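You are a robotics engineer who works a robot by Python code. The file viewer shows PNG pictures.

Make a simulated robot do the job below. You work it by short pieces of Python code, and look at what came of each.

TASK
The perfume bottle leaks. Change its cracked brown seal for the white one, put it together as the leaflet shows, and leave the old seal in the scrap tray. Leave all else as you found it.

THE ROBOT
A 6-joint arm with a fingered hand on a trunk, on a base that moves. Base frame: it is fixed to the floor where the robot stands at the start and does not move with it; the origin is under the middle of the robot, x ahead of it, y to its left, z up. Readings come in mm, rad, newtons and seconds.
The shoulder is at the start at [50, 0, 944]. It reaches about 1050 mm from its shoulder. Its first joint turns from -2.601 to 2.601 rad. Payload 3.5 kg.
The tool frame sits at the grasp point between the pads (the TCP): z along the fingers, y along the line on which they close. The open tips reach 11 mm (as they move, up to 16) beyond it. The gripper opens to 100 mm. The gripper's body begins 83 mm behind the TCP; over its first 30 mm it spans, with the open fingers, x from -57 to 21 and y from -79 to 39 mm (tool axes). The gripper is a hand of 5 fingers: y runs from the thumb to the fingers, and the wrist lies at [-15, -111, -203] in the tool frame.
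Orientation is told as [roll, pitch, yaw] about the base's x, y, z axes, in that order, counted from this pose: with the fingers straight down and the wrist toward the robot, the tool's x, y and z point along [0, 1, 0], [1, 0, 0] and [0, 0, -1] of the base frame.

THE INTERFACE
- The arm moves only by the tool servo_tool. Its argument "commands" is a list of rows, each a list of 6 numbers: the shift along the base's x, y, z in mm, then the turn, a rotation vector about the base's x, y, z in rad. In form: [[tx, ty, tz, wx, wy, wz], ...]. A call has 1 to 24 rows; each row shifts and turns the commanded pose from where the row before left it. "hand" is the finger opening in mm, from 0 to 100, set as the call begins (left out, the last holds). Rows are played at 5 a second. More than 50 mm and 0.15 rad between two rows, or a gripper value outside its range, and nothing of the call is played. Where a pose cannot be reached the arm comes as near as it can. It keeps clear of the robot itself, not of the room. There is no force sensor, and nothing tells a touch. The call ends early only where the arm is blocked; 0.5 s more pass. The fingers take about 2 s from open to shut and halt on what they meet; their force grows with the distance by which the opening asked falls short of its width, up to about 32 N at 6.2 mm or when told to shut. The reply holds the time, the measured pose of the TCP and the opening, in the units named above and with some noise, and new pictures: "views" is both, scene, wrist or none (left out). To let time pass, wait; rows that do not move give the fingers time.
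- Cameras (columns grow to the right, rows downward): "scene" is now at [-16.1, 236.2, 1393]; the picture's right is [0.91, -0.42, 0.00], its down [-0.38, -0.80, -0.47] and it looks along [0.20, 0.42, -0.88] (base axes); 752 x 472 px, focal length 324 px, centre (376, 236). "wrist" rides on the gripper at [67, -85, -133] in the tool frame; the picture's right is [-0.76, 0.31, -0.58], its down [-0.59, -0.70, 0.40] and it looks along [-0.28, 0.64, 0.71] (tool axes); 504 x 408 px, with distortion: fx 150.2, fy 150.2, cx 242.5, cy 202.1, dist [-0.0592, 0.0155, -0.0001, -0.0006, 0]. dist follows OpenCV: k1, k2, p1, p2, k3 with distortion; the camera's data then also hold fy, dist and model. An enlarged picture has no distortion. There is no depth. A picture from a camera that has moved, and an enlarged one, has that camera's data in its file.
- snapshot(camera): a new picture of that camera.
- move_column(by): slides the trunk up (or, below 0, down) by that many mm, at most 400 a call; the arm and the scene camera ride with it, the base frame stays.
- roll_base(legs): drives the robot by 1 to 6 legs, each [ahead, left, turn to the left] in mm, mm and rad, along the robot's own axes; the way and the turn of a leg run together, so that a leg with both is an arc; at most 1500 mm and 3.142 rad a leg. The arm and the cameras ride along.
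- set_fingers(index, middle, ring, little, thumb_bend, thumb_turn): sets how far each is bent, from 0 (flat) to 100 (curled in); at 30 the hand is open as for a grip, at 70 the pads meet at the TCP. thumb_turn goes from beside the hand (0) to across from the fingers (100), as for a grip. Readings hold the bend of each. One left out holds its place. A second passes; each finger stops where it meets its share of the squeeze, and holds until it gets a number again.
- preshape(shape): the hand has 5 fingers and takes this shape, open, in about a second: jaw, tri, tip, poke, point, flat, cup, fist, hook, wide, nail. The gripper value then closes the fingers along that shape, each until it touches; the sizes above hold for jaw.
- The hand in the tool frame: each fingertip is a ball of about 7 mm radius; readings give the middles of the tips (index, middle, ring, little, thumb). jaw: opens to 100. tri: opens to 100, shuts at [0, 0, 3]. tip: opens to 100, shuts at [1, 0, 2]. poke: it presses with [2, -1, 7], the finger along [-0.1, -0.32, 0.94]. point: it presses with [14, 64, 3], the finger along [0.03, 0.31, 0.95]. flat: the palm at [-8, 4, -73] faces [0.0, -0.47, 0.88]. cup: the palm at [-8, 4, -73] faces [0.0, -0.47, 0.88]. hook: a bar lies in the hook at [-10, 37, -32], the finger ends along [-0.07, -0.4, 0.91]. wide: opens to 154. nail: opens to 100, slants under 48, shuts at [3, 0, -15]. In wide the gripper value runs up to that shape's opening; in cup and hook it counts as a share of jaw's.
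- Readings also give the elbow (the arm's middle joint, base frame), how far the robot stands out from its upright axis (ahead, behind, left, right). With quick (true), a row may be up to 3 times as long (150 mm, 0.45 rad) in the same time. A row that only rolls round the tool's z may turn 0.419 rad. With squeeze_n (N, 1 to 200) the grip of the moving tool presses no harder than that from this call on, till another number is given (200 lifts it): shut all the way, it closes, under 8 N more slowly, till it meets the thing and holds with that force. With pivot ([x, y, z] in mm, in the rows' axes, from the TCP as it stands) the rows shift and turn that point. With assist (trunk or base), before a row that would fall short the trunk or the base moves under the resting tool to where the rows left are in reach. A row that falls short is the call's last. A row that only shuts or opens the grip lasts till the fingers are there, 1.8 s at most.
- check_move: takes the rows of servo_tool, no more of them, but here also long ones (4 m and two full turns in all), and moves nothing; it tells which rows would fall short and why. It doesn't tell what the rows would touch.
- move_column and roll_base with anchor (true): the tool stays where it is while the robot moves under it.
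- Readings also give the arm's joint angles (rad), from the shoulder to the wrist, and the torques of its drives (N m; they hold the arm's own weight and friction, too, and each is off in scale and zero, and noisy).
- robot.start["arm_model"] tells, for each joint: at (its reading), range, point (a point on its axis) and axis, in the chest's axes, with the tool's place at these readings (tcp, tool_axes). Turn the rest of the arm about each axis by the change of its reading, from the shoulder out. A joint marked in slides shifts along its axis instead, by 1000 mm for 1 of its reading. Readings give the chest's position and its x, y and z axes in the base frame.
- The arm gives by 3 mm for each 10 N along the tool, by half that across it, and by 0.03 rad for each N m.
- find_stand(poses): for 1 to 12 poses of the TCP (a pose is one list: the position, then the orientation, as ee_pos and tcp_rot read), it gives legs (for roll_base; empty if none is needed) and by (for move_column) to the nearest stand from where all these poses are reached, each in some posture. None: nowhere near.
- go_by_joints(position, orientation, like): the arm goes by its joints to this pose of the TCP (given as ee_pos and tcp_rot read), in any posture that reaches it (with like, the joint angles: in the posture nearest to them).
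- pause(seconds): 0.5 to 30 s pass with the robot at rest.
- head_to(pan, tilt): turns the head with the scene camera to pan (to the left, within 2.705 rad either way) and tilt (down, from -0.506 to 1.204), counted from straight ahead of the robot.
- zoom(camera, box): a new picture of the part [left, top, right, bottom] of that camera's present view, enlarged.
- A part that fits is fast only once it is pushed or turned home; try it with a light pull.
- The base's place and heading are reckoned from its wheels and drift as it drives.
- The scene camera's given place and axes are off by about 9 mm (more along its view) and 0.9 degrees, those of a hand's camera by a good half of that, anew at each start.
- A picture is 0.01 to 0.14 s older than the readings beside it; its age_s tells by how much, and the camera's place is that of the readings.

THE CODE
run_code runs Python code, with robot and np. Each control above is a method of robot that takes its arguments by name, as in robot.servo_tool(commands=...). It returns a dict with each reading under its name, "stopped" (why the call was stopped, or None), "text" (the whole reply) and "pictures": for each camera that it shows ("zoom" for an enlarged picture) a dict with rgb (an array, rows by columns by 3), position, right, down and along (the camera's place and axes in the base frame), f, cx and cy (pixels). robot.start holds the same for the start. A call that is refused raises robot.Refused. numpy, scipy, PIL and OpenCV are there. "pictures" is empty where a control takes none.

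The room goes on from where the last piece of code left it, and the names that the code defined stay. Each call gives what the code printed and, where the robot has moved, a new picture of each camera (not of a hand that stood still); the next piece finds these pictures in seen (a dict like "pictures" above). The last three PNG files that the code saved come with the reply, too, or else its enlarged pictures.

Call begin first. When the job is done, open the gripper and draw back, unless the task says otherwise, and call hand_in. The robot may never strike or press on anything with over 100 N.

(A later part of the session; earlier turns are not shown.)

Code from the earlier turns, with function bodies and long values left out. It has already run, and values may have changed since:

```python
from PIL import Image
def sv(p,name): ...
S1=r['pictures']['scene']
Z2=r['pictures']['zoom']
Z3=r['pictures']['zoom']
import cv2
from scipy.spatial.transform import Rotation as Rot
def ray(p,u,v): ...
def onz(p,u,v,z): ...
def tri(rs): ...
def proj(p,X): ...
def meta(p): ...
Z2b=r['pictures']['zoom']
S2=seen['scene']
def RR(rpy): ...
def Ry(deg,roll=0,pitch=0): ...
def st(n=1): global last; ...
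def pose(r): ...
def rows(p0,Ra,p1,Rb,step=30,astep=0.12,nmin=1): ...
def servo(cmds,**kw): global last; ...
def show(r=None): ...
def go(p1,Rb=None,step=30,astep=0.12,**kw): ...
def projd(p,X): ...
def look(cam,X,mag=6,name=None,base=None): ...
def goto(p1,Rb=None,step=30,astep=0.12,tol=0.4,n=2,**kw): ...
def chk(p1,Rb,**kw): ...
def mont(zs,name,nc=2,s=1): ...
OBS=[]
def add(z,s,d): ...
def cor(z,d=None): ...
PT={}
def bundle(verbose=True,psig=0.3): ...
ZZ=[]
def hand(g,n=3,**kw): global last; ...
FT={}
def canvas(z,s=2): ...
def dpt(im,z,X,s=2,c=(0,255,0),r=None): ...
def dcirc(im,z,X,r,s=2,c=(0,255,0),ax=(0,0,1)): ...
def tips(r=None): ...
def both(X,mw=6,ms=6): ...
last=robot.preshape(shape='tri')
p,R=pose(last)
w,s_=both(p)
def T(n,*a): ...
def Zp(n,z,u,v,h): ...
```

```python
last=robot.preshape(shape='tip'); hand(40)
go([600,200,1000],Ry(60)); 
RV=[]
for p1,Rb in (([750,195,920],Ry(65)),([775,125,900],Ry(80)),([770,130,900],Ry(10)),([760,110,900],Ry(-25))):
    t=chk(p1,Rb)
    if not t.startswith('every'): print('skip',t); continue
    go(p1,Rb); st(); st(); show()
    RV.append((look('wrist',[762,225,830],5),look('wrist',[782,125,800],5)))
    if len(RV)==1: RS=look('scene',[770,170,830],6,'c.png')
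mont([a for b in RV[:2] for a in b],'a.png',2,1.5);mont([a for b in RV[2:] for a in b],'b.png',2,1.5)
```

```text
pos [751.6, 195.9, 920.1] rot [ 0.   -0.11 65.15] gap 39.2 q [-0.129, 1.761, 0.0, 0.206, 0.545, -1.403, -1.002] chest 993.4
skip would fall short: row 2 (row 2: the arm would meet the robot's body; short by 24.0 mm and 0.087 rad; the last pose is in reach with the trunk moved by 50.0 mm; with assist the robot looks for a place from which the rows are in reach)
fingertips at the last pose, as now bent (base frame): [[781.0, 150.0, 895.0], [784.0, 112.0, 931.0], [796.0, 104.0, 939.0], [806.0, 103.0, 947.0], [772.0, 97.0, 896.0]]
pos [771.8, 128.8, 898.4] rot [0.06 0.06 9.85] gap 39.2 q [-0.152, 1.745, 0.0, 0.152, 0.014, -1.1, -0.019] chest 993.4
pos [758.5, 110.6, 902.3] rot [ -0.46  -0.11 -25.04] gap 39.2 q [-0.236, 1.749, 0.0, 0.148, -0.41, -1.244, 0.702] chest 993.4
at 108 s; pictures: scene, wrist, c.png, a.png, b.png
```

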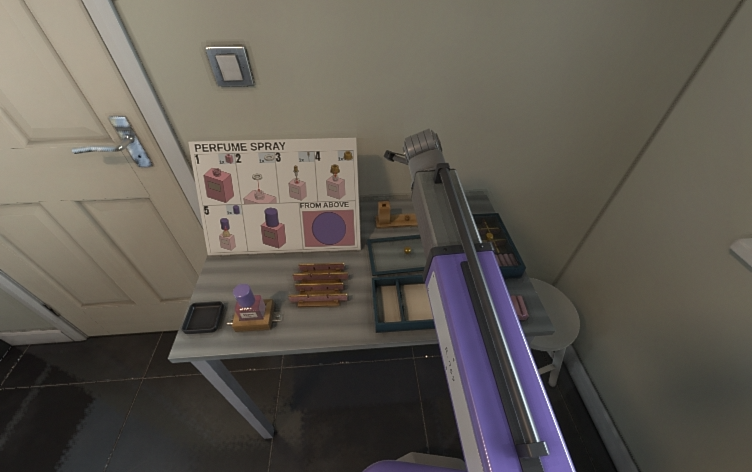

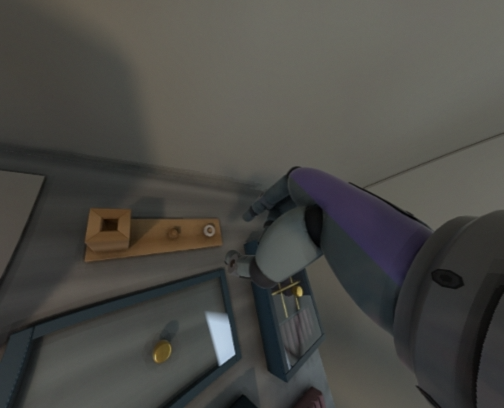

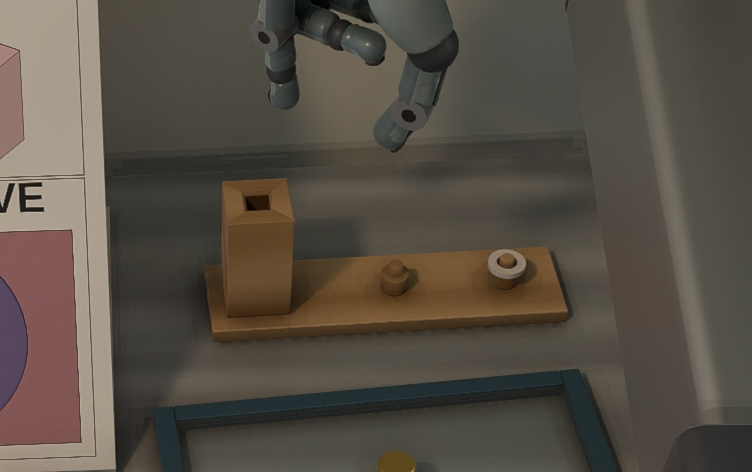

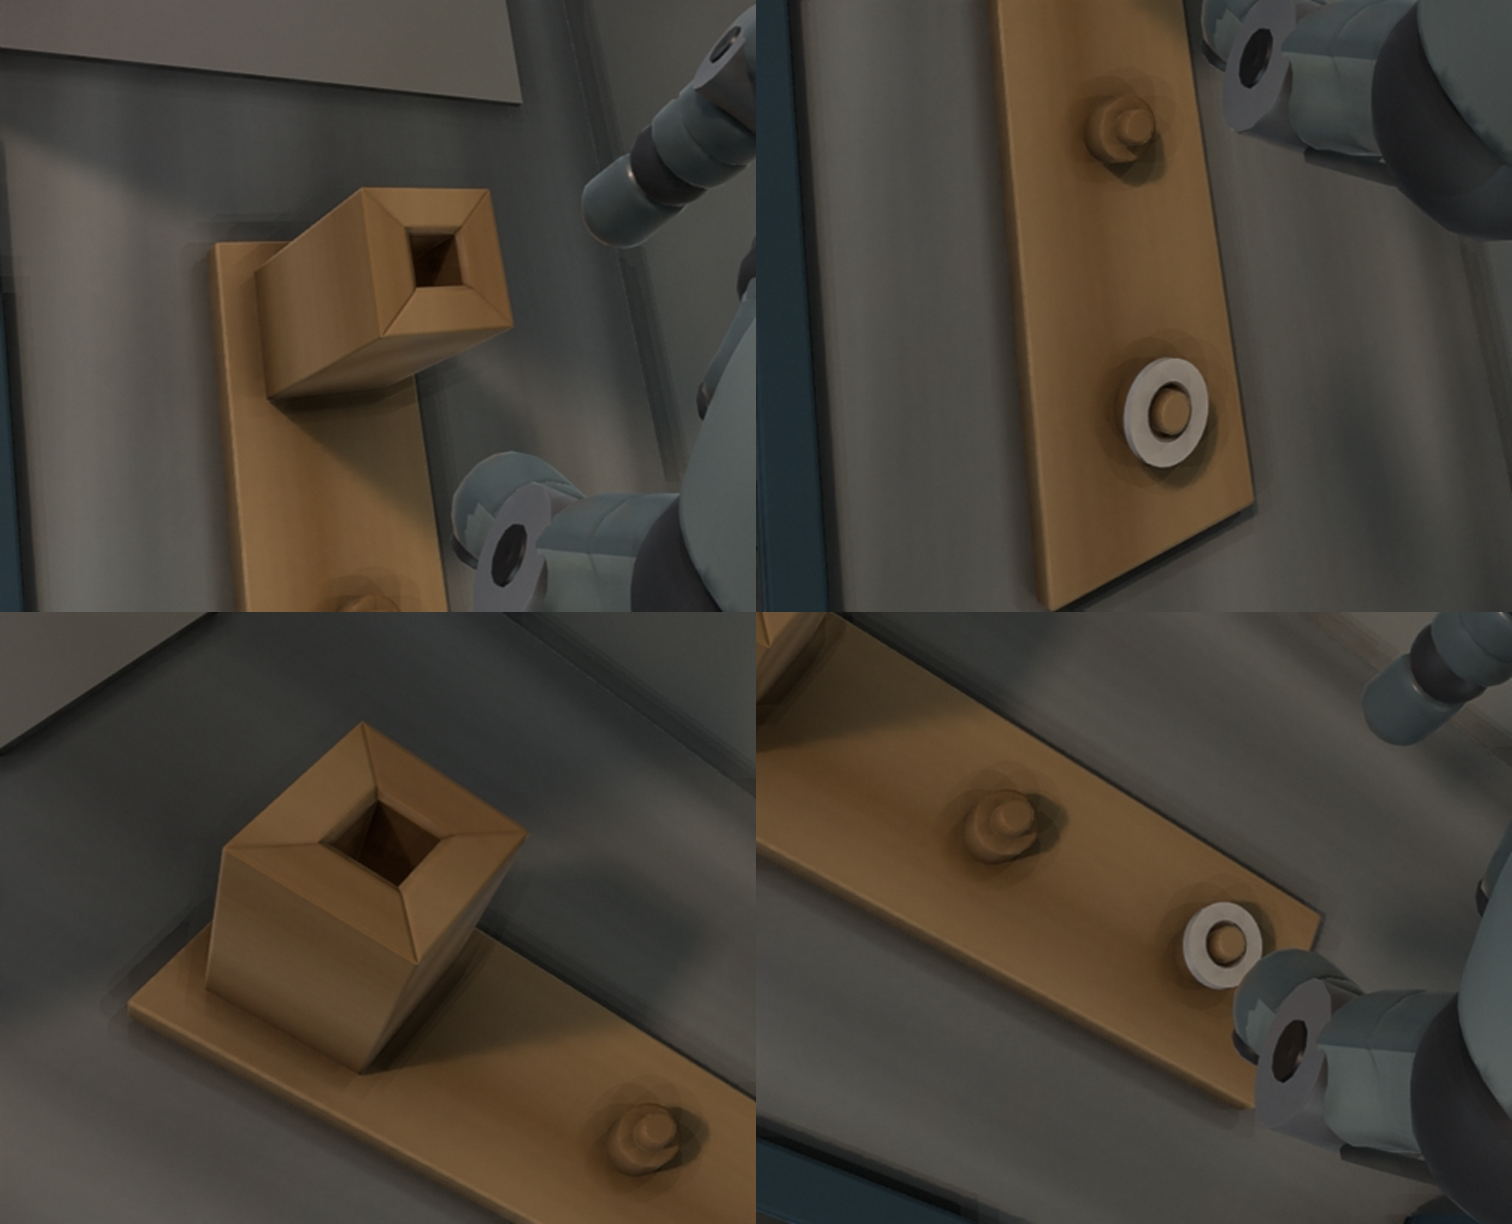

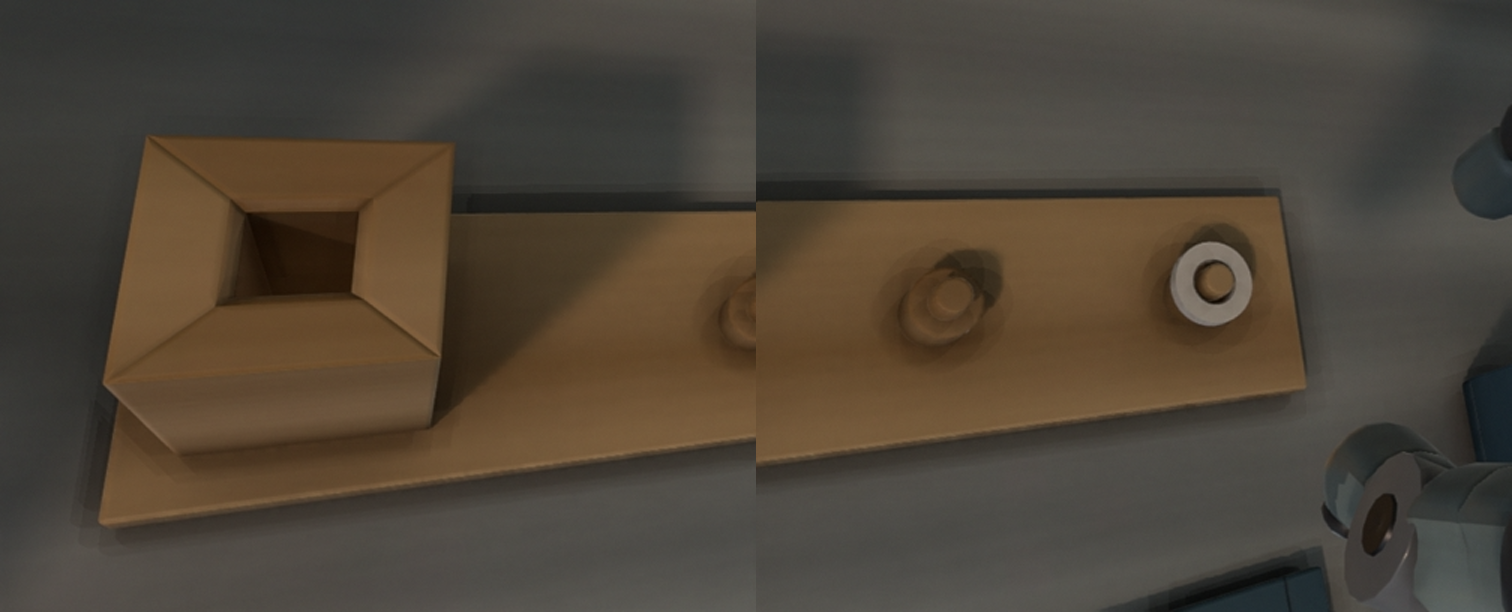

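```python
add(RV[0][0],1.5,dict(PFL=(362,188),PBL=(489,189),PBR=(513,326),PFR=(383,337),bFL=(214,242)))
add(RV[0][1],1.5,dict(seal=(412,412),peg2=(416,411),peg1=(379,125),bFR=(297,610),bBR=(499,503)))
add(RV[1][0],1.5,dict(PBL=(363,110),PBR=(528,222),PFR=(418,351),PFL=(224,237),bFL=(128,391),peg1=(655,518)))
add(RV[1][1],1.5,dict(peg1=(258,204),seal=(468,332),peg2=(472,331),bBR=(564,302)))
add(RV[2][0],1.5,dict(PBL=(148,135),PBR=(454,143),PFR=(440,356),PFL=(104,383),bFL=(99,521)))
add(RV[2][1],1.5,dict(peg1=(197,295),seal=(457,283),peg2=(460,279),bBR=(523,197),bFR=(550,388)))
add(RS,1,dict(PBL=(222,182),PBR=(287,178),PFR=(294,221),PFL=(227,224),peg1=(396,266),seal=(507,263),peg2=(508,260),bFR=(568,313),bBR=(551,247),bFL=(212,332)))
add(Z2,1,dict(PBL=(180,123),PBR=(254,127),PFR=(254,174),PFL=(176,170),seal=(488,260),peg1=(360,245),bFR=(550,323),bBR=(540,249),bFL=(141,292)))
add(Z2b,1,dict(PBL=(109,260),PBR=(170,264),PFR=(170,310),PFL=(106,305),seal=(364,366),bFR=(414,421),bBR=(408,350),bFL=(80,391)))
OBS=[o for o in OBS if o[1]!='iBR']
bundle()
HOLE=np.mean([PT[k] for k in ('PFL','PFR','PBL','PBR')],0);print(HOLE)
```

```text
rms 0.5707310296632151
wrist [-1.14 -2.96  4.  ] [-0.28  0.05 -0.34] sd [1.13 0.8  1.43] [0.1  0.11 0.12]
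scene [7.15 8.81 4.31] [ 0.43 -0.57 -0.65] sd [2.16 2.31 2.12] [0.13 0.13 0.1 ]
BL [426.93 543.38 803.72] [0.42 0.34 1.79]
BR [442.48 465.09 804.08] [0.38 0.3  1.74]
FL [362.55 530.75 803.57] [0.3  0.28 1.69]
FR [377.75 452.39 804.22] [0.29 0.29 1.72]
PBL [778.7  251.19 847.72] [0.58 0.35 1.96]
PBR [784.57 219.74 848.45] [0.58 0.32 1.96]
PFL [747.59 245.19 846.78] [0.48 0.33 1.93]
PFR [753.95 213.61 847.46] [0.45 0.29 1.92]
bBR [821.75  83.43 785.31] [0.71 0.43 2.02]
bFL [737.   250.84 785.06] [0.47 0.32 1.92]
bFR [772.72  74.22 785.4 ] [0.51 0.38 1.95]
cap [402.3  497.95 891.19] [0.26 0.25 1.7 ]
iBL [416.13 528.71 804.73] [0.52 0.49 2.44]
iFL [376.9  521.   803.71] [0.3  0.28 1.71]
iFR [387.37 467.26 804.79] [0.34 0.3  1.87]
pLb [402.06 560.49 779.42] [0.4  0.33 1.79]
pLf [379.34 556.15 779.87] [0.33 0.3  1.7 ]
pRb [425.31 439.42 781.72] [0.47 0.33 1.88]
pRf [403.54 434.75 779.28] [0.35 0.3  1.76]
peg1 [779.86 162.47 800.8 ] [0.46 0.3  1.95]
peg2 [791.66 106.27 800.  ] [0.56 0.39 2.01]
sL [392.47 549.   783.12] [0.37 0.32 1.77]
sR [412.1  446.88 784.43] [0.43 0.33 1.87]
seal [791.46 106.23 798.14] [0.51 0.36 1.95]
[[ 0.04  0.29 -0.03 -0.02  0.   -0.01]
 [ 0.39 -0.09  0.11  0.01  0.04 -0.01]
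 [-0.08  0.42 -0.31 -0.04 -0.02 -0.02]
 [ 0.23  0.09 -0.1  -0.01  0.02 -0.  ]
 [-0.46 -0.19  0.06  0.02 -0.04  0.02]
 [-0.13 -0.05 -0.04  0.01 -0.02  0.01]
 [ 0.04  0.07  0.06 -0.01  0.01 -0.  ]
 [-0.04  0.   -0.01 -0.   -0.01  0.01]
 [ 0.03  0.09  0.06 -0.01  0.01 -0.  ]
 [-0.02 -0.05  0.11  0.01  0.    0.01]
 [-0.65 -0.17 -0.2   0.02 -0.04  0.01]
 [-0.91 -0.08 -0.09  0.   -0.04  0.02]
 [ 0.59 -0.12  0.37  0.    0.04 -0.01]
 [ 0.84 -0.07  0.09  0.02  0.05 -0.01]
 [-0.03  0.03  0.03 -0.01 -0.01 -0.02]
 [ 0.06 -0.04 -0.04  0.01  0.01  0.01]
 [-0.02 -0.05 -0.04  0.02  0.   -0.  ]]
big 15 PFL [ 2.52 -0.3 ]
[766.2  232.43 847.6 ]
at 108 s; pictures: none, as the robot has not moved
```

```python
go([600,200,1000],Ry(60)); go([402,498,960],Ry(95)); robot.head_to(pan=0.6,tilt=0.95)
last=robot.preshape(shape='tri'); hand(60); show()
def step(d,w=(0,0,0),n=1,**kw):
    return servo([list(map(float,np.r_[np.array(d)/n,np.array(w)/n]))]*n,**kw)
def shift(a,b):
    A=cv2.cvtColor(np.asarray(a['rgb']).astype('uint8'),cv2.COLOR_RGB2GRAY).astype('float32');B=cv2.cvtColor(np.asarray(b['rgb']).astype('uint8'),cv2.COLOR_RGB2GRAY).astype('float32')
    return cv2.phaseCorrelate(A,B)[0]
st();p0=pose(last)[0]
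for d in [(0,0,0)]*2+[(0.5,0,0)]*4+[(-0.5,0,0)]*4+[(0,0.5,0)]*4+[(0,-0.5,0)]*4+[(0,0,-0.5)]*4+[(0,0,0.5)]*4:
    step(d); a=pose(last)[0]-p0; st(); print(d,a,pose(last)[0]-p0,last['tcp_rot'])
```

```text
pos [402.9, 496.7, 960.7] rot [ 0.17 -0.23 94.54] gap 59.9 q [-0.796, 1.876, 0.0, 0.086, 0.48, -1.433, -0.813] chest 994.1
(0, 0, 0) [0. 0. 0.] [0. 0. 0.] [0.003, -0.004, 1.65]
(0, 0, 0) [0. 0. 0.] [0. 0. 0.] [0.003, -0.004, 1.65]
(0.5, 0, 0) [0. 0. 0.] [0. 0. 0.] [0.003, -0.004, 1.65]
(0.5, 0, 0) [1.3 0.6 0.6] [1.2 0.6 0.5] [0.003, -0.004, 1.65]
(0.5, 0, 0) [1.2 0.6 0.5] [1.2 0.6 0.5] [0.003, -0.004, 1.65]
(0.5, 0, 0) [ 3.6 -0.9  0.5] [ 3.5 -0.8  0.4] [0.003, -0.004, 1.65]
(-0.5, 0, 0) [ 2.9 -0.2  0.1] [ 3.  -0.2  0.1] [0.003, -0.004, 1.65]
(-0.5, 0, 0) [ 2.9 -0.2  0.1] [ 3.  -0.2  0.1] [0.003, -0.004, 1.65]
(-0.5, 0, 0) [ 1.4 -0.6  0. ] [ 1.5 -0.5  0. ] [0.003, -0.004, 1.65]
(-0.5, 0, 0) [ 1.5 -0.5  0. ] [ 1.5 -0.5  0. ] [0.003, -0.004, 1.65]
(0, 0.5, 0) [-1.1  0.1 -0.2] [-1.2  0.1 -0.3] [0.003, -0.004, 1.65]
(0, 0.5, 0) [ 1.2  0.5 -0.2] [ 1.3  0.5 -0.1] [0.003, -0.004, 1.65]
(0, 0.5, 0) [-0.5  1.5 -2. ] [-0.5  1.5 -1.9] [0.003, -0.004, 1.65]
(0, 0.5, 0) [-0.5  1.5 -1.9] [-0.5  1.5 -1.9] [0.003, -0.004, 1.65]
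(0, -0.5, 0) [-0.5  1.5 -1.9] [-0.5  1.5 -1.9] [0.003, -0.004, 1.65]
(0, -0.5, 0) [-0.7  0.5 -0.2] [-0.7  0.5 -0.2] [0.003, -0.004, 1.65]
(0, -0.5, 0) [-0.7  0.5 -0.2] [-0.7  0.5 -0.2] [0.003, -0.004, 1.65]
(0, -0.5, 0) [-0.7  0.4 -0.2] [-0.7  0.1 -0.1] [0.003, -0.004, 1.65]
(0, 0, -0.5) [-1.   0.  -0.3] [-1.   0.  -0.2] [0.003, -0.004, 1.65]
(0, 0, -0.5) [-1.   0.  -0.3] [-1.   0.  -0.3] [0.003, -0.004, 1.65]
(0, 0, -0.5) [-0.2 -1.7 -0.5] [-0.2 -1.7 -0.4] [0.003, -0.004, 1.65]
(0, 0, -0.5) [-0.1 -1.6 -0.4] [-0.2 -1.7 -0.4] [0.003, -0.004, 1.65]
(0, 0, 0.5) [-0.2 -1.7 -0.4] [-0.1 -1.7 -0.4] [0.003, -0.004, 1.65]
(0, 0, 0.5) [-0.2 -1.7 -0.4] [-0.2 -1.7 -0.4] [0.003, -0.004, 1.65]
(0, 0, 0.5) [-0.5 -1.4  0.7] [-0.4 -1.4  0.6] [0.003, -0.004, 1.65]
(0, 0, 0.5) [ 1.  -0.1 -0.7] [ 1.  -0.2 -0.7] [0.003, -0.004, 1.65]
at 142 s; pictures: scene, wrist
```

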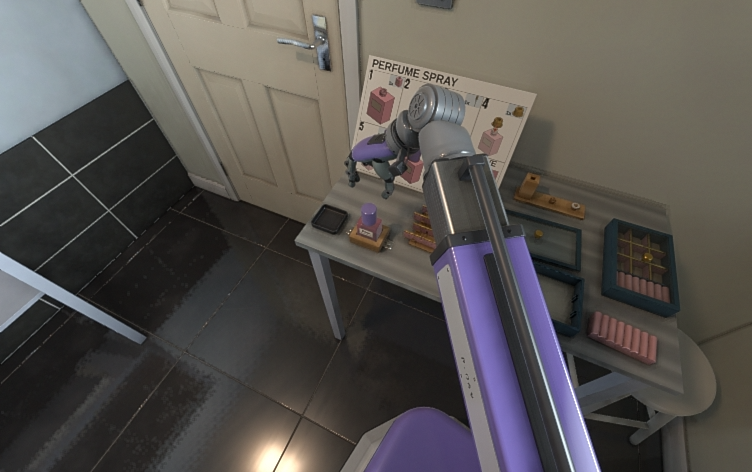

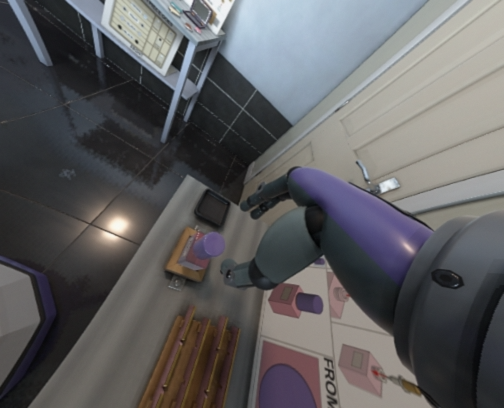

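```python
def fixz(cam,X,mag=6):
    b=robot.snapshot(camera=cam)['pictures'][cam]
    H,W=b['rgb'].shape[:2]; u,v=projd(b,X); w=W/mag/2;h=H/mag/2
    box=[float(u-w),float(v-h),float(u+w),float(v+h)]
    def f():
        z=robot.zoom(camera=cam,box=box)['pictures']['zoom']; z['cam']=cam; return z
    return f
def gray(z): return cv2.cvtColor(np.asarray(z['rgb']).astype('uint8'),cv2.COLOR_RGB2GRAY).astype('float32')
def track(a,b,uv,h=40,m=40):
    A=gray(a);B=gray(b);u,v=int(uv[0]),int(uv[1])
    t=A[v-h:v+h,u-h:u+h]; y0=max(v-h-m,0);x0=max(u-h-m,0); s=B[y0:v+h+m,x0:u+h+m]
    c=cv2.matchTemplate(s,t,cv2.TM_CCOEFF_NORMED); j,i=np.unravel_index(c.argmax(),c.shape)
    def sub(a,b,c): return 0.5*(a-c)/(a-2*b+c)
    dx=sub(*c[j,i-1:i+2]) if 0<i<c.shape[1]-1 else 0; dy=sub(*c[j-1:j+2,i]) if 0<j<c.shape[0]-1 else 0
    return np.array([x0+i+dx-(u-h),y0+j+dy-(v-h)])
fw=fixz('wrist',PT['cap']); tp=tips()[4]; fs=fixz('scene',tp)
w0=fw();s0=fs(); uw=proj(cor(w0),PT['cap']); us=proj(cor(s0),tp)
def Jac(z,X): return np.array([proj(cor(z),X+e)-proj(cor(z),X) for e in np.eye(3)]).T
J=np.r_[-Jac(w0,PT['cap']),Jac(s0,tp)]; print(np.linalg.svd(J)[1])
c=np.zeros(3);p0=pose(last)[0]
for d in [(0.5,0,0)]*4+[(-0.5,0,0)]*4+[(0,0.5,0)]*4+[(0,-0.5,0)]*4+[(0,0,-0.5)]*4+[(0,0,0.5)]*4:
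    step(d); c+=d; m=np.r_[track(w0,fw(),uw,90),track(s0,fs(),us,30)]
    print(c,np.linalg.lstsq(J,m,rcond=None)[0],pose(last)[0]-p0,m)
```

```text
[5.21 4.97 0.84]
[0.5 0.  0. ] [-0.15 -0.25  0.7 ] [ 0.1 -1.6  0.4] [-0.29  0.05  0.37 -0.87]
[1. 0. 0.] [-0.15 -0.54  1.36] [ 0.1 -1.6  0.3] [-0.9  -0.42  1.09 -1.86]
[1.5 0.  0. ] [ 0.4  -0.41  0.66] [ 0.1 -0.2  1.6] [-1.64 -1.83  1.73 -1.51]
[2. 0. 0.] [ 1.01 -0.29  0.59] [ 1.7 -0.6  0.5] [-3.67 -2.9   2.43 -2.57]
[1.5 0.  0. ] [1.45 0.   0.34] [ 0.5 -0.3 -0.2] [-5.2  -3.17  2.41 -3.23]
[1. 0. 0.] [1.14 0.34 0.41] [ 0.5 -0.3 -0.1] [-5.08 -1.18  1.15 -3.23]
[0.5 0.  0. ] [-0.2  -0.    0.82] [-0.4 -0.3  0.4] [-0.89  1.17 -0.21 -1.27]
[0. 0. 0.] [-0.15  0.26  0.37] [-0.4 -0.3  0.5] [-0.7   1.51 -0.87 -0.81]
[0.  0.5 0. ] [-0.22  0.37  0.25] [-0.9  0.1  0.5] [-0.48  1.92 -1.34 -0.65]
[0. 1. 0.] [-0.64  0.72  0.34] [-0.9  0.1  0.5] [-0.04  4.23 -2.82 -0.5 ]
[0.  1.5 0. ] [-0.57  0.91  0.45] [-1.2  1.5  0.3] [-0.83  4.78 -3.21 -1.11]
[0. 2. 0.] [-0.34  1.81  0.35] [-1.3  1.4  0.3] [-3.25  7.31 -4.89 -2.34]
[0.  1.5 0. ] [-0.34  1.78  0.09] [-0.7  1.   0.2] [-2.7   7.01 -4.77 -1.73]
[0. 1. 0.] [-0.28  1.44 -0.66] [-0.7  0.9  0.3] [-0.85  5.1  -3.95  0.07]
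[0.  0.5 0. ] [-0.31  1.   -0.57] [-0.7  0.5  0.3] [-0.01  3.67 -3.    0.43]
[0. 0. 0.] [-0.31  0.52 -0.43] [0.3 0.1 0. ] [ 0.72  2.12 -1.8   0.76]
[ 0.   0.  -0.5] [-0.33  0.12 -0.3 ] [ 0.3 -0.2  0.1] [ 1.36  0.91 -0.88  1.01]
[ 0.  0. -1.] [-0.48 -0.13 -0.38] [-0.8 -0.3 -0.1] [ 2.6   0.15 -0.8   1.58]
[ 0.   0.  -1.5] [ 0.15  0.87 -2.58] [-1.5  0.2 -3. ] [ 2.45  0.58 -1.99  3.91]
[ 0.  0. -2.] [ 0.16  0.46 -2.52] [-1.5 -0.1 -3. ] [ 3.16 -0.83 -1.02  4.25]
[ 0.   0.  -1.5] [ 0.16  0.46 -2.47] [-1.5 -0.1 -2.9] [ 3.04 -0.76 -0.99  4.17]
[ 0.  0. -1.] [-0.11  0.61 -1.97] [-1.2  0.4 -0.4] [ 2.73  0.69 -1.89  3.34]
[ 0.   0.  -0.5] [-0.45  0.89 -1.37] [-1.2  0.3 -0.4] [ 2.12  3.   -3.01  2.45]
[0. 0. 0.] [-0.46  0.85 -1.39] [-1.2  0.3 -0.5] [ 2.24  2.89 -2.88  2.58]
at 151 s; pictures: scene, wrist, 305_zoom.png, 307_zoom.png, 308_zoom.png
```

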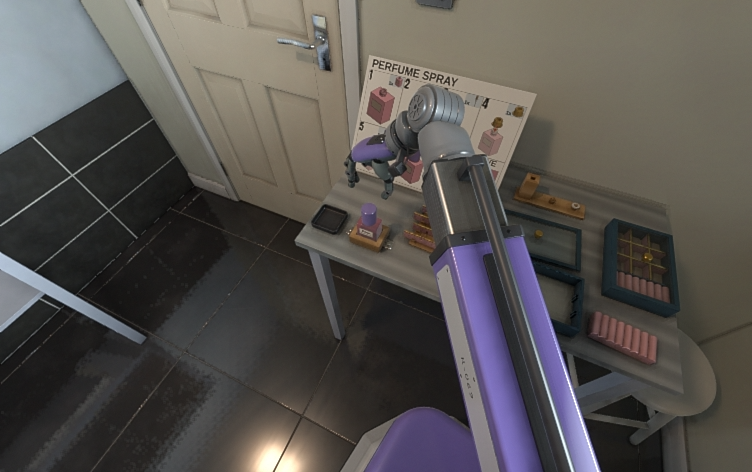

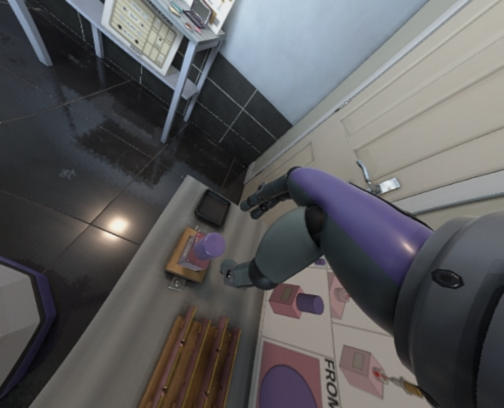

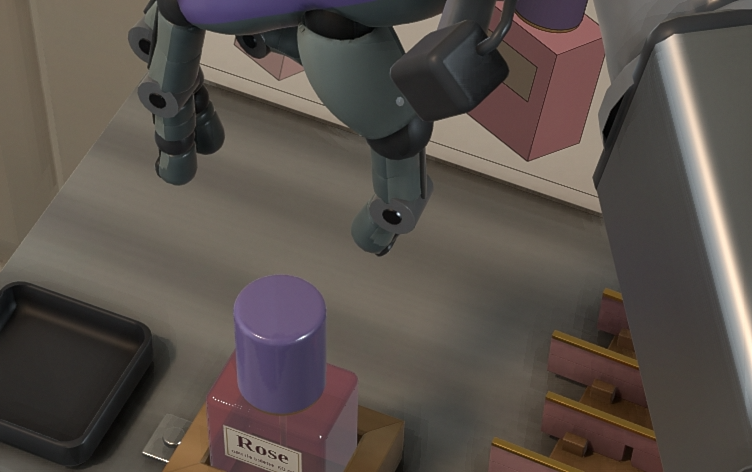

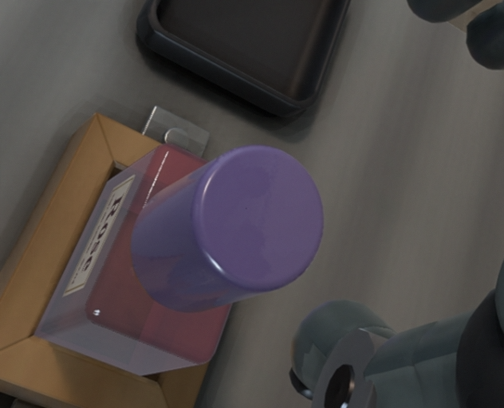

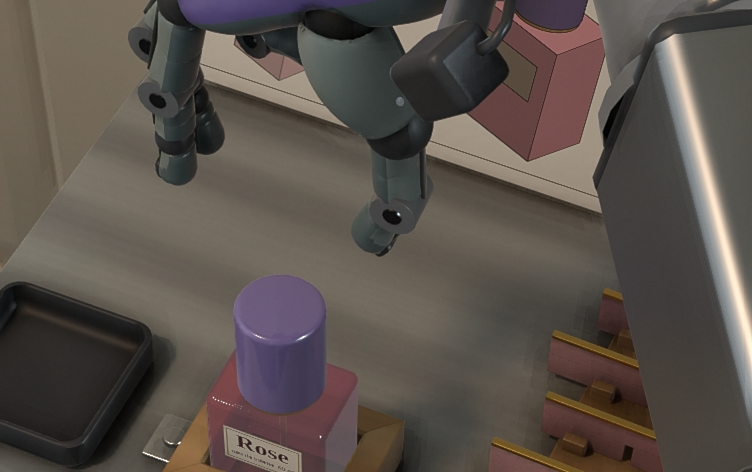

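```python
CP=p0+np.array([-0.6,-0.3,0.2]); CR=pose(last)[1]
LOG=[]
def res():
    p,R=pose(last); e=np.r_[p-CP,np.degrees(Rot.from_matrix(R@CR.T).as_rotvec())]; return e
def mv(p1=None,Rb=None,step=30,astep=0.12,nmin=1,quiet=False,**kw):
    global CP,CR
    p1=CP if p1 is None else np.array(p1,float); Rb=CR if Rb is None else Rb
    servo(rows(CP,CR,p1,Rb,step,astep,nmin),**kw)
    if last['stopped']:
        CP,CR=pose(last); print(last['text']); raise RuntimeError('stopped')
    CP,CR=p1.copy(),Rb.copy(); e=res(); LOG.append(e)
    if not quiet: print('at',CP,'res',e,'gap',last['finger_gap'])
    return e
def dm(d,**kw): return mv(CP+np.array(d,float),**kw)
def resync(n=6,rot=True):
    global CP,CR
    e=np.mean(LOG[-n:],0); print('resync',e)
    CP=CP+e[:3]
    if rot: CR=Rot.from_rotvec(np.radians(e[3:])).as_matrix()@CR
    LOG.clear()
BC=PT['cap'][:2].copy()
for y,z in ((85,950),(105,940),(85,930),(105,925),(90,920),(100,915)): mv([*BC,z],Ry(y))
resync()
mv([*BC,872],Ry(100),step=12)
def view(X,mw=5,ms=6,marks=None,s=1.5,ft=True,name='a.png'):
    w,sc=both(X,mw,ms); ims=[]
    for z,k in ((w,s*472/408),(sc,s)):
        im=canvas(z,k)
        if ft:
            for i in ((0,1,4) if last['shape'] in('tri','jaw') else (0,4)): dpt(im,z,tips()[i],s=k,c=(0,255,255))
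        if marks: marks(im,z,k)
        ims.append(im)
    h=min(i.shape[0] for i in ims)
    Image.fromarray(np.hstack([i[:h] for i in ims])).save(name)
    return w,sc
w,sc=view([*BC,872],4,6,s=1.2)
```

```text
at [402.3  497.95 950.  ] res [-0.6   1.05  0.1  -0.08  0.41  0.31] gap 60.0
at [402.3  497.95 940.  ] res [-0.3  -2.25 -1.2   0.01 -0.06  0.25] gap 60.0
at [402.3  497.95 930.  ] res [ 0.1   0.35  0.2  -0.   -0.06  0.43] gap 60.0
at [402.3  497.95 925.  ] res [-0.4  -0.15 -0.1   0.35 -0.2   0.25] gap 60.0
at [402.3  497.95 920.  ] res [ 0.   -0.65 -0.2  -0.17  0.17  0.36] gap 60.0
at [402.3  497.95 915.  ] res [-0.7  -0.55 -0.2  -0.15 -0.14  0.61] gap 60.0
resync [-0.31 -0.36 -0.23 -0.01  0.02  0.37]
at [402.3  497.95 872.  ] res [ 0.2   1.65  1.1  -0.23 -0.04 -0.08] gap 60.0
at 159 s; pictures: scene, wrist, a.png
```

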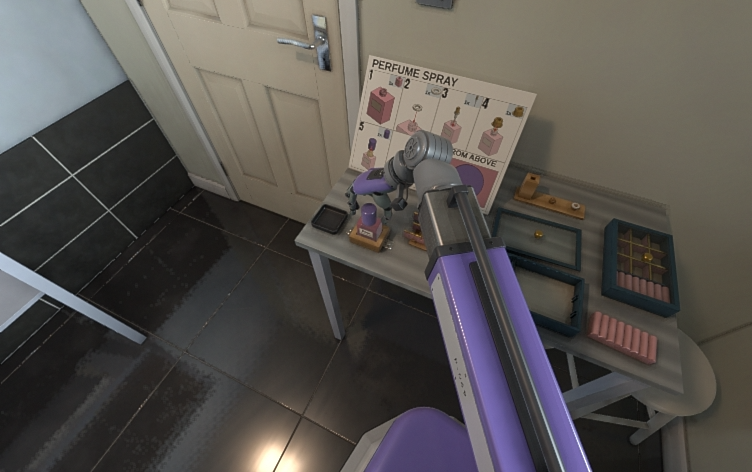

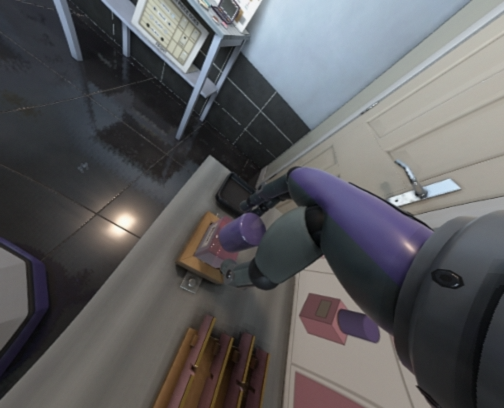

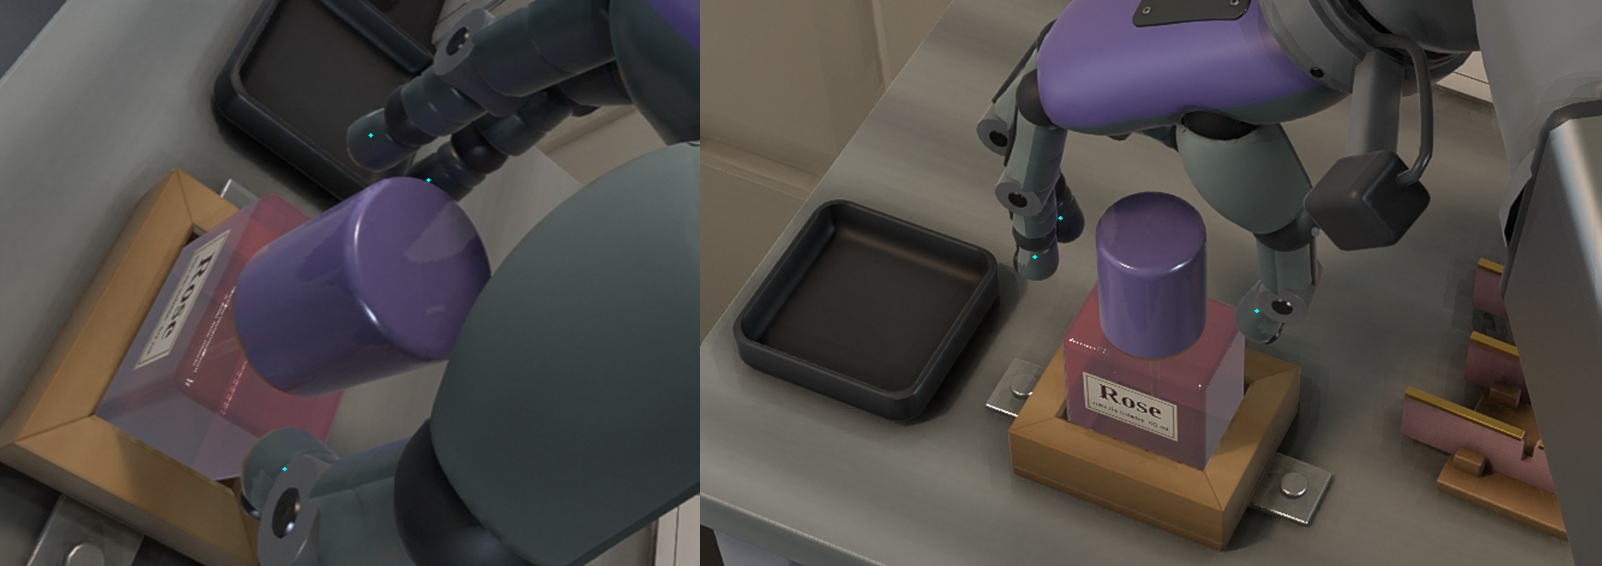

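```python
hand(0,2,squeeze_n=15); hand(0,3); print(last['finger_gap'],last['fingertips'],res())
w1,s1=view([*BC,865],4,6,s=1.2,name='a.png')
dm([0,0,6],step=2); print(last['fingertips'])
w2,s2=view([*BC,865],4,6,s=1.2,name='b.png')
```

```text
25.9 [[8.4, 18.3, 3.2], [-9.4, 17.5, 4.0], [-22.2, -19.0, -55.4], [-32.8, -16.6, -62.8], [0.2, -24.8, 3.0]] [ 0.1   1.85  1.   -0.23 -0.04 -0.08]
at [402.3  497.95 878.  ] res [-1.5   0.55 -0.4  -0.23 -0.04 -0.08] gap 25.9
[[8.4, 18.3, 3.2], [-9.4, 17.5, 4.0], [-22.5, -20.2, -55.4], [-32.8, -16.6, -62.8], [0.2, -24.8, 3.0]]
at 163 s; pictures: scene, wrist, a.png, b.png
```

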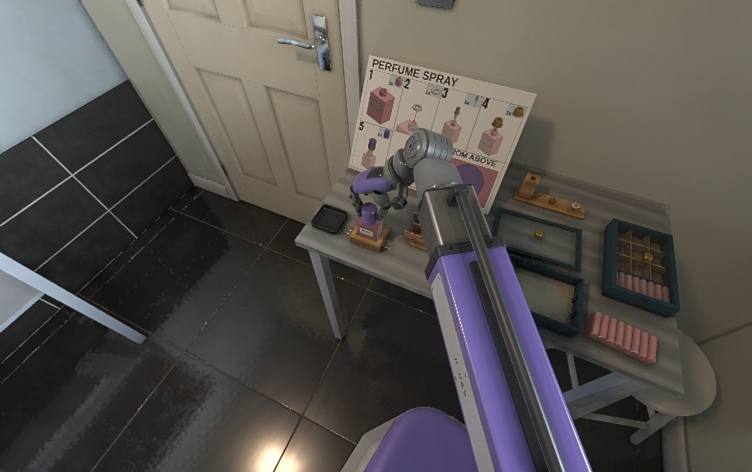

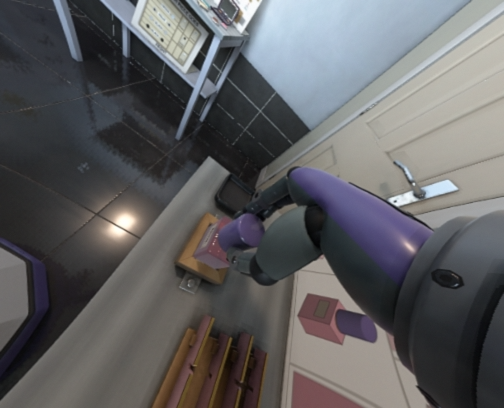

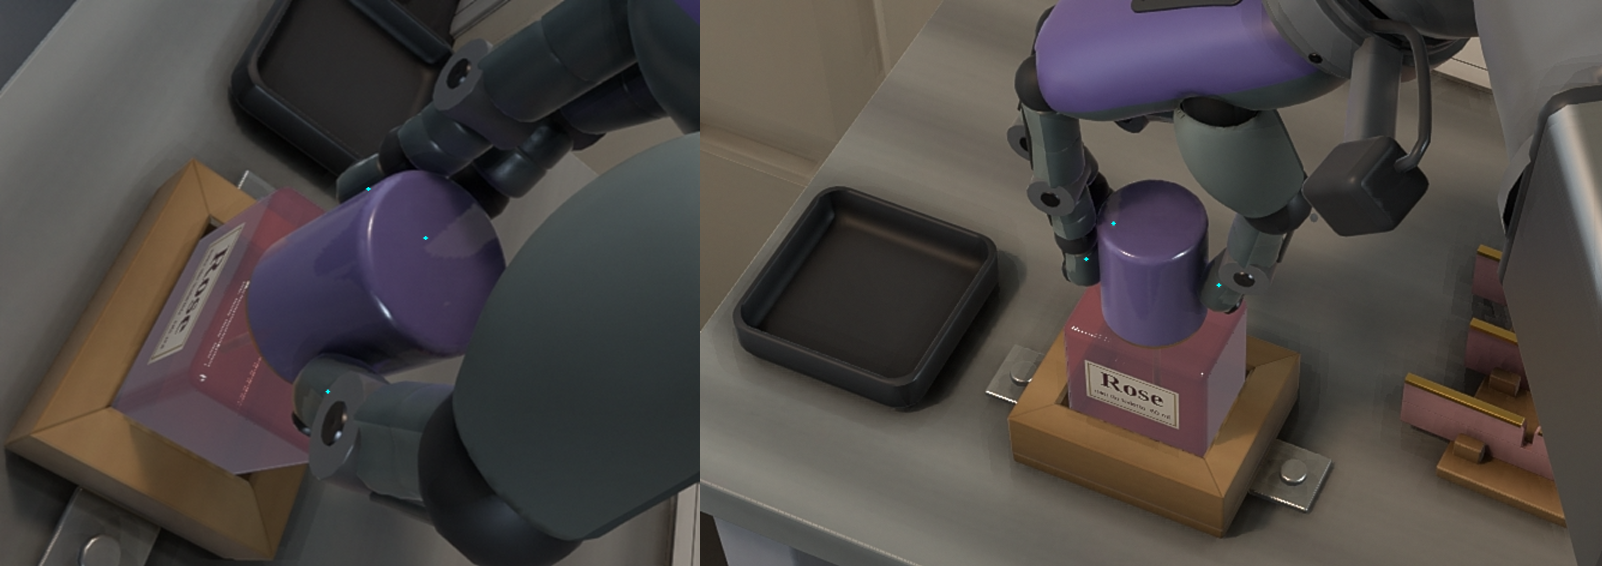

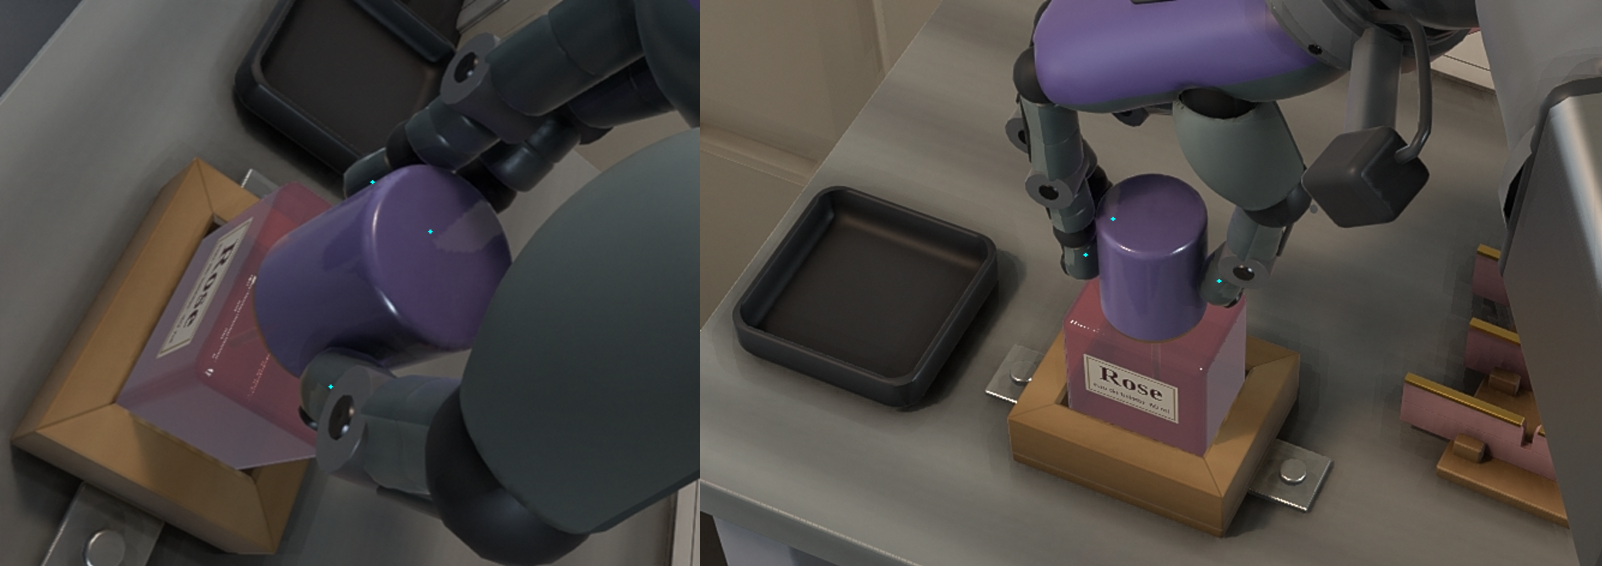

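```python
print(meta(s1),meta(s2))
for n,uv,h in (('label',(360,328),25),('captop',(378,190),30),('holder',(435,410),20),('hand',(330,50),25),('screw',(494,392),15),('thumb',(453,232),15)):
    print(n,track(s1,s2,uv,h,20))
print(Jac(s1,np.r_[BC,850]))
mont([s1['rgb'][130:450,230:520],s2['rgb'][130:450,230:520]],'a.png',2,2.5)
```

```text
{'position': array([  21.5,  217.9, 1452.8]), 'right': array([ 0.57, -0.82,  0.  ]), 'down': array([-0.67, -0.46, -0.58]), 'along': array([ 0.48,  0.33, -0.81]), 'f': 1939.7, 'cx': 418.0, 'cy': 346.9, 'age_s': 0.121, 'cam': 'scene'} {'position': array([  21.6,  218. , 1452.8]), 'right': array([ 0.57, -0.82,  0.  ]), 'down': array([-0.67, -0.46, -0.58]), 'along': array([ 0.48,  0.33, -0.81]), 'f': 1939.9, 'cx': 417.7, 'cy': 346.7, 'age_s': 0.125, 'cam': 'scene'}
label [-0.88 -5.02]
captop [-0.75 -4.28]
holder [-0.3  -0.37]
hand [-0.97 -6.94]
screw [-0.34 -0.25]
thumb [-0.26 -5.38]
[[ 1.5  -2.06 -0.04]
 [-1.62 -1.15 -1.6 ]]
at 163 s; pictures: a.png
```

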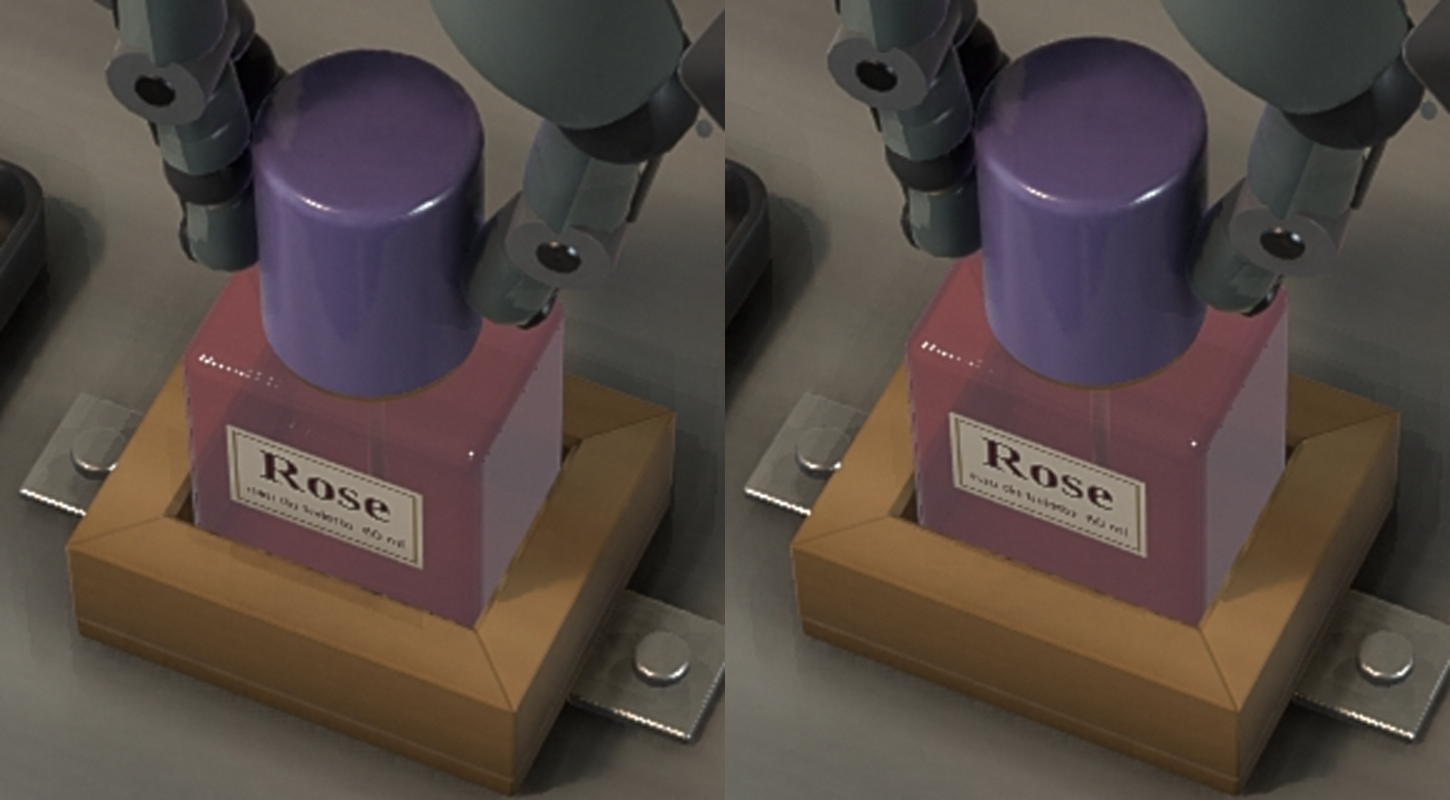

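```python
dm([0,0,-6],step=2)
hand(50,4)
s3=look('scene',[*BC,865],6)
for n,uv,h in (('label',(360,328),25),('captop',(378,190),30),('holder',(435,410),20)):
    print(n,track(s1,s3,uv,h,20))
mv([BC[0]-0.3,BC[1]-1,872],Ry(60))
hand(0,2,squeeze_n=15); hand(0,3); print(last['finger_gap'],last['fingertips'],res())
s4=look('scene',[*BC,865],6)
mv(CP+[0,0,5],Ry(100),astep=0.06)
w5,s5=view([*BC,865],4,6,s=1.2,name='b.png')
for s in (s4,s5):
  for n,uv,h in (('label',(360,328),25),('captop',(378,190),30),('holder',(435,410),20)):
    print(n,track(s3,s,uv,h,20))
```

```text
at [402.3  497.95 872.  ] res [ 0.7  -0.05  1.5  -0.23 -0.04 -0.08] gap 25.9
label [ 0.85 -2.01]
captop [ 0.75 -2.35]
holder [-0.13 -0.36]
at [402.   496.95 872.  ] res [-0.3  -0.75 -0.7   0.09  0.15 -0.13] gap 53.9
27.8 [[7.7, 29.7, 4.6], [-10.1, 22.6, 3.3], [-23.4, -19.5, -54.1], [-32.0, -16.8, -61.9], [1.4, -18.5, 2.0]] [-1.8  -0.15  0.4  -0.12  0.14  0.22]
at [402.   496.95 877.  ] res [-0.8  -0.25  0.7   0.16 -0.26 -0.02] gap 23.0
label [-5.07 -3.07]
captop [-9.55 -7.18]
holder [0.17 0.39]
label [-3.17 -3.16]
captop [-9.43 -5.37]
holder [-0.08  0.13]
at 173 s; pictures: scene, wrist, b.png
```

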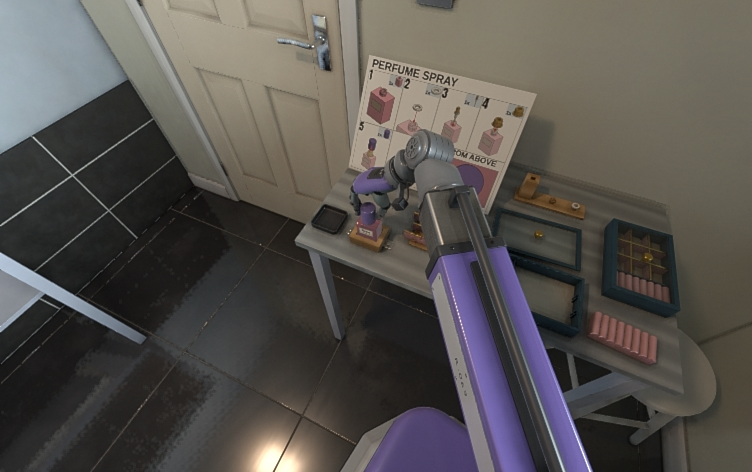

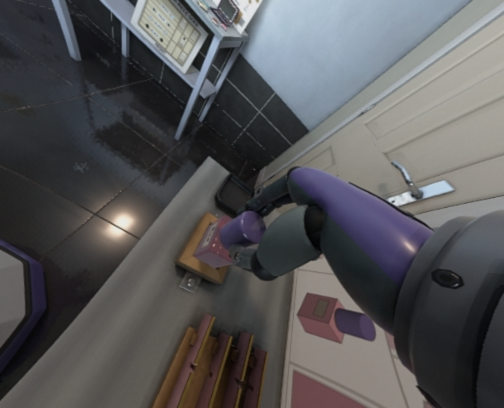

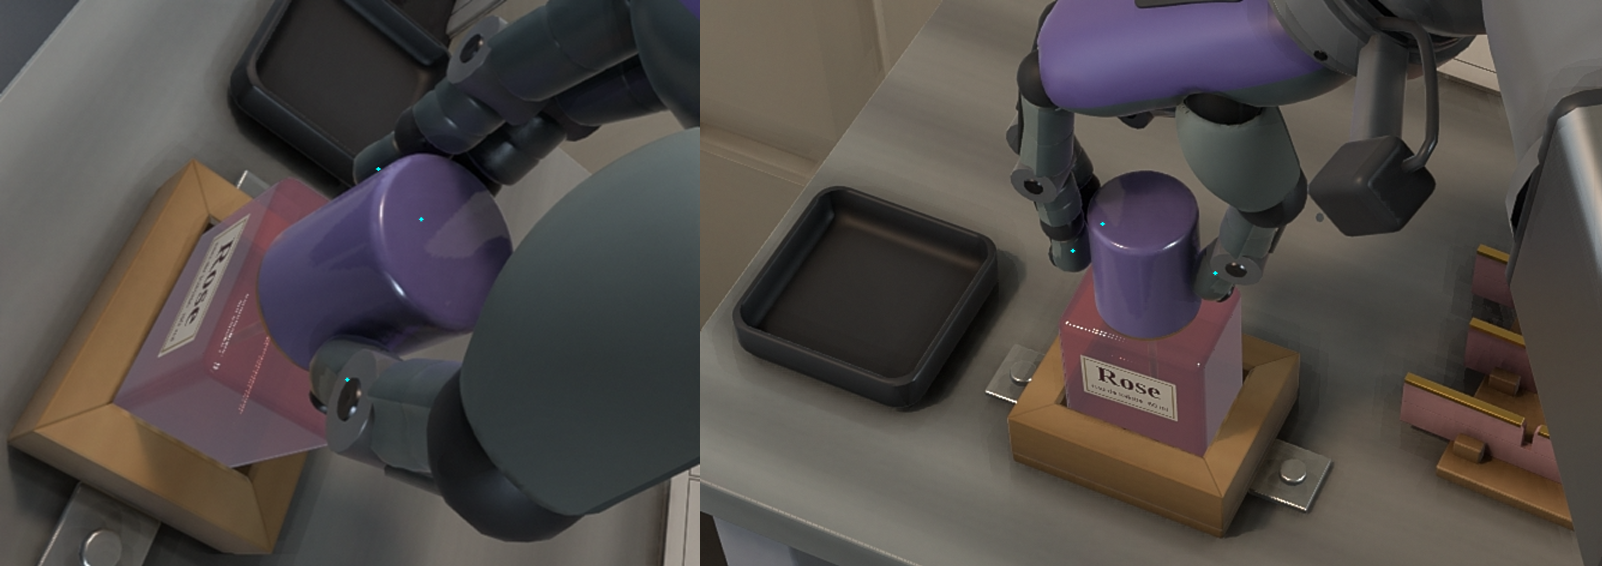

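```python
fs=fixz('scene',[*BC,865]); sref=fs()
def trk(s,ref=None):
    ref=ref or sref
    return {n:np.round(track(ref,s,uv,h,35),1).tolist() for n,uv,h in (('label',(358,322),22),('cap',(372,185),30),('hand',(330,62),22))}
hand(0,3,squeeze_n=25); print(last['finger_gap'],last['fingertips'],trk(fs()),last['joint torques'])
for i in range(4):
    dm([0,0,2],quiet=True); print(res()[:3],last['finger_gap'],trk(fs()),last['joint torques'])
w5,s5=view([*BC,865],4,6,s=1.2,name='b.png')
```

```text
21.2 [[8.1, 24.1, 3.6], [-13.8, 18.7, 6.7], [-23.0, -18.8, -55.2], [-31.9, -16.9, -62.2], [2.1, -18.4, 3.5]] {'label': [-2.9, -4.1], 'cap': [-0.7, -7.0], 'hand': [-0.6, 1.0]} [-2.2, 23.13, 0.63, 4.7, 1.02, 0.68, 0.16]
[ 0.8  -0.25 -0.7 ] 20.1 {'label': [0.7, -0.0], 'cap': [1.1, 0.1], 'hand': [0.7, -1.7]} [-2.3, 23.75, 0.39, 4.78, 1.1, 0.52, 0.14]
[-0.6  -0.25 -0.2 ] 19.9 {'label': [-0.1, -2.0], 'cap': [-0.7, -1.1], 'hand': [-1.3, -5.5]} [-2.69, 24.33, 0.01, 5.43, 1.06, 0.49, 0.16]
[-0.4  -0.35  0.1 ] 20.0 {'label': [0.3, -6.4], 'cap': [0.7, -5.9], 'hand': [-0.4, -11.2]} [-2.19, 23.34, 0.42, 5.44, 1.02, 0.54, 0.1]
[-0.8   0.35  0.  ] 19.2 {'label': [-3.0, -12.0], 'cap': [-2.7, -13.1], 'hand': [-2.7, -17.6]} [-2.61, 23.77, 0.51, 5.08, 1.0, 0.62, 0.11]
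at 177 s; pictures: scene, wrist, b.png
```

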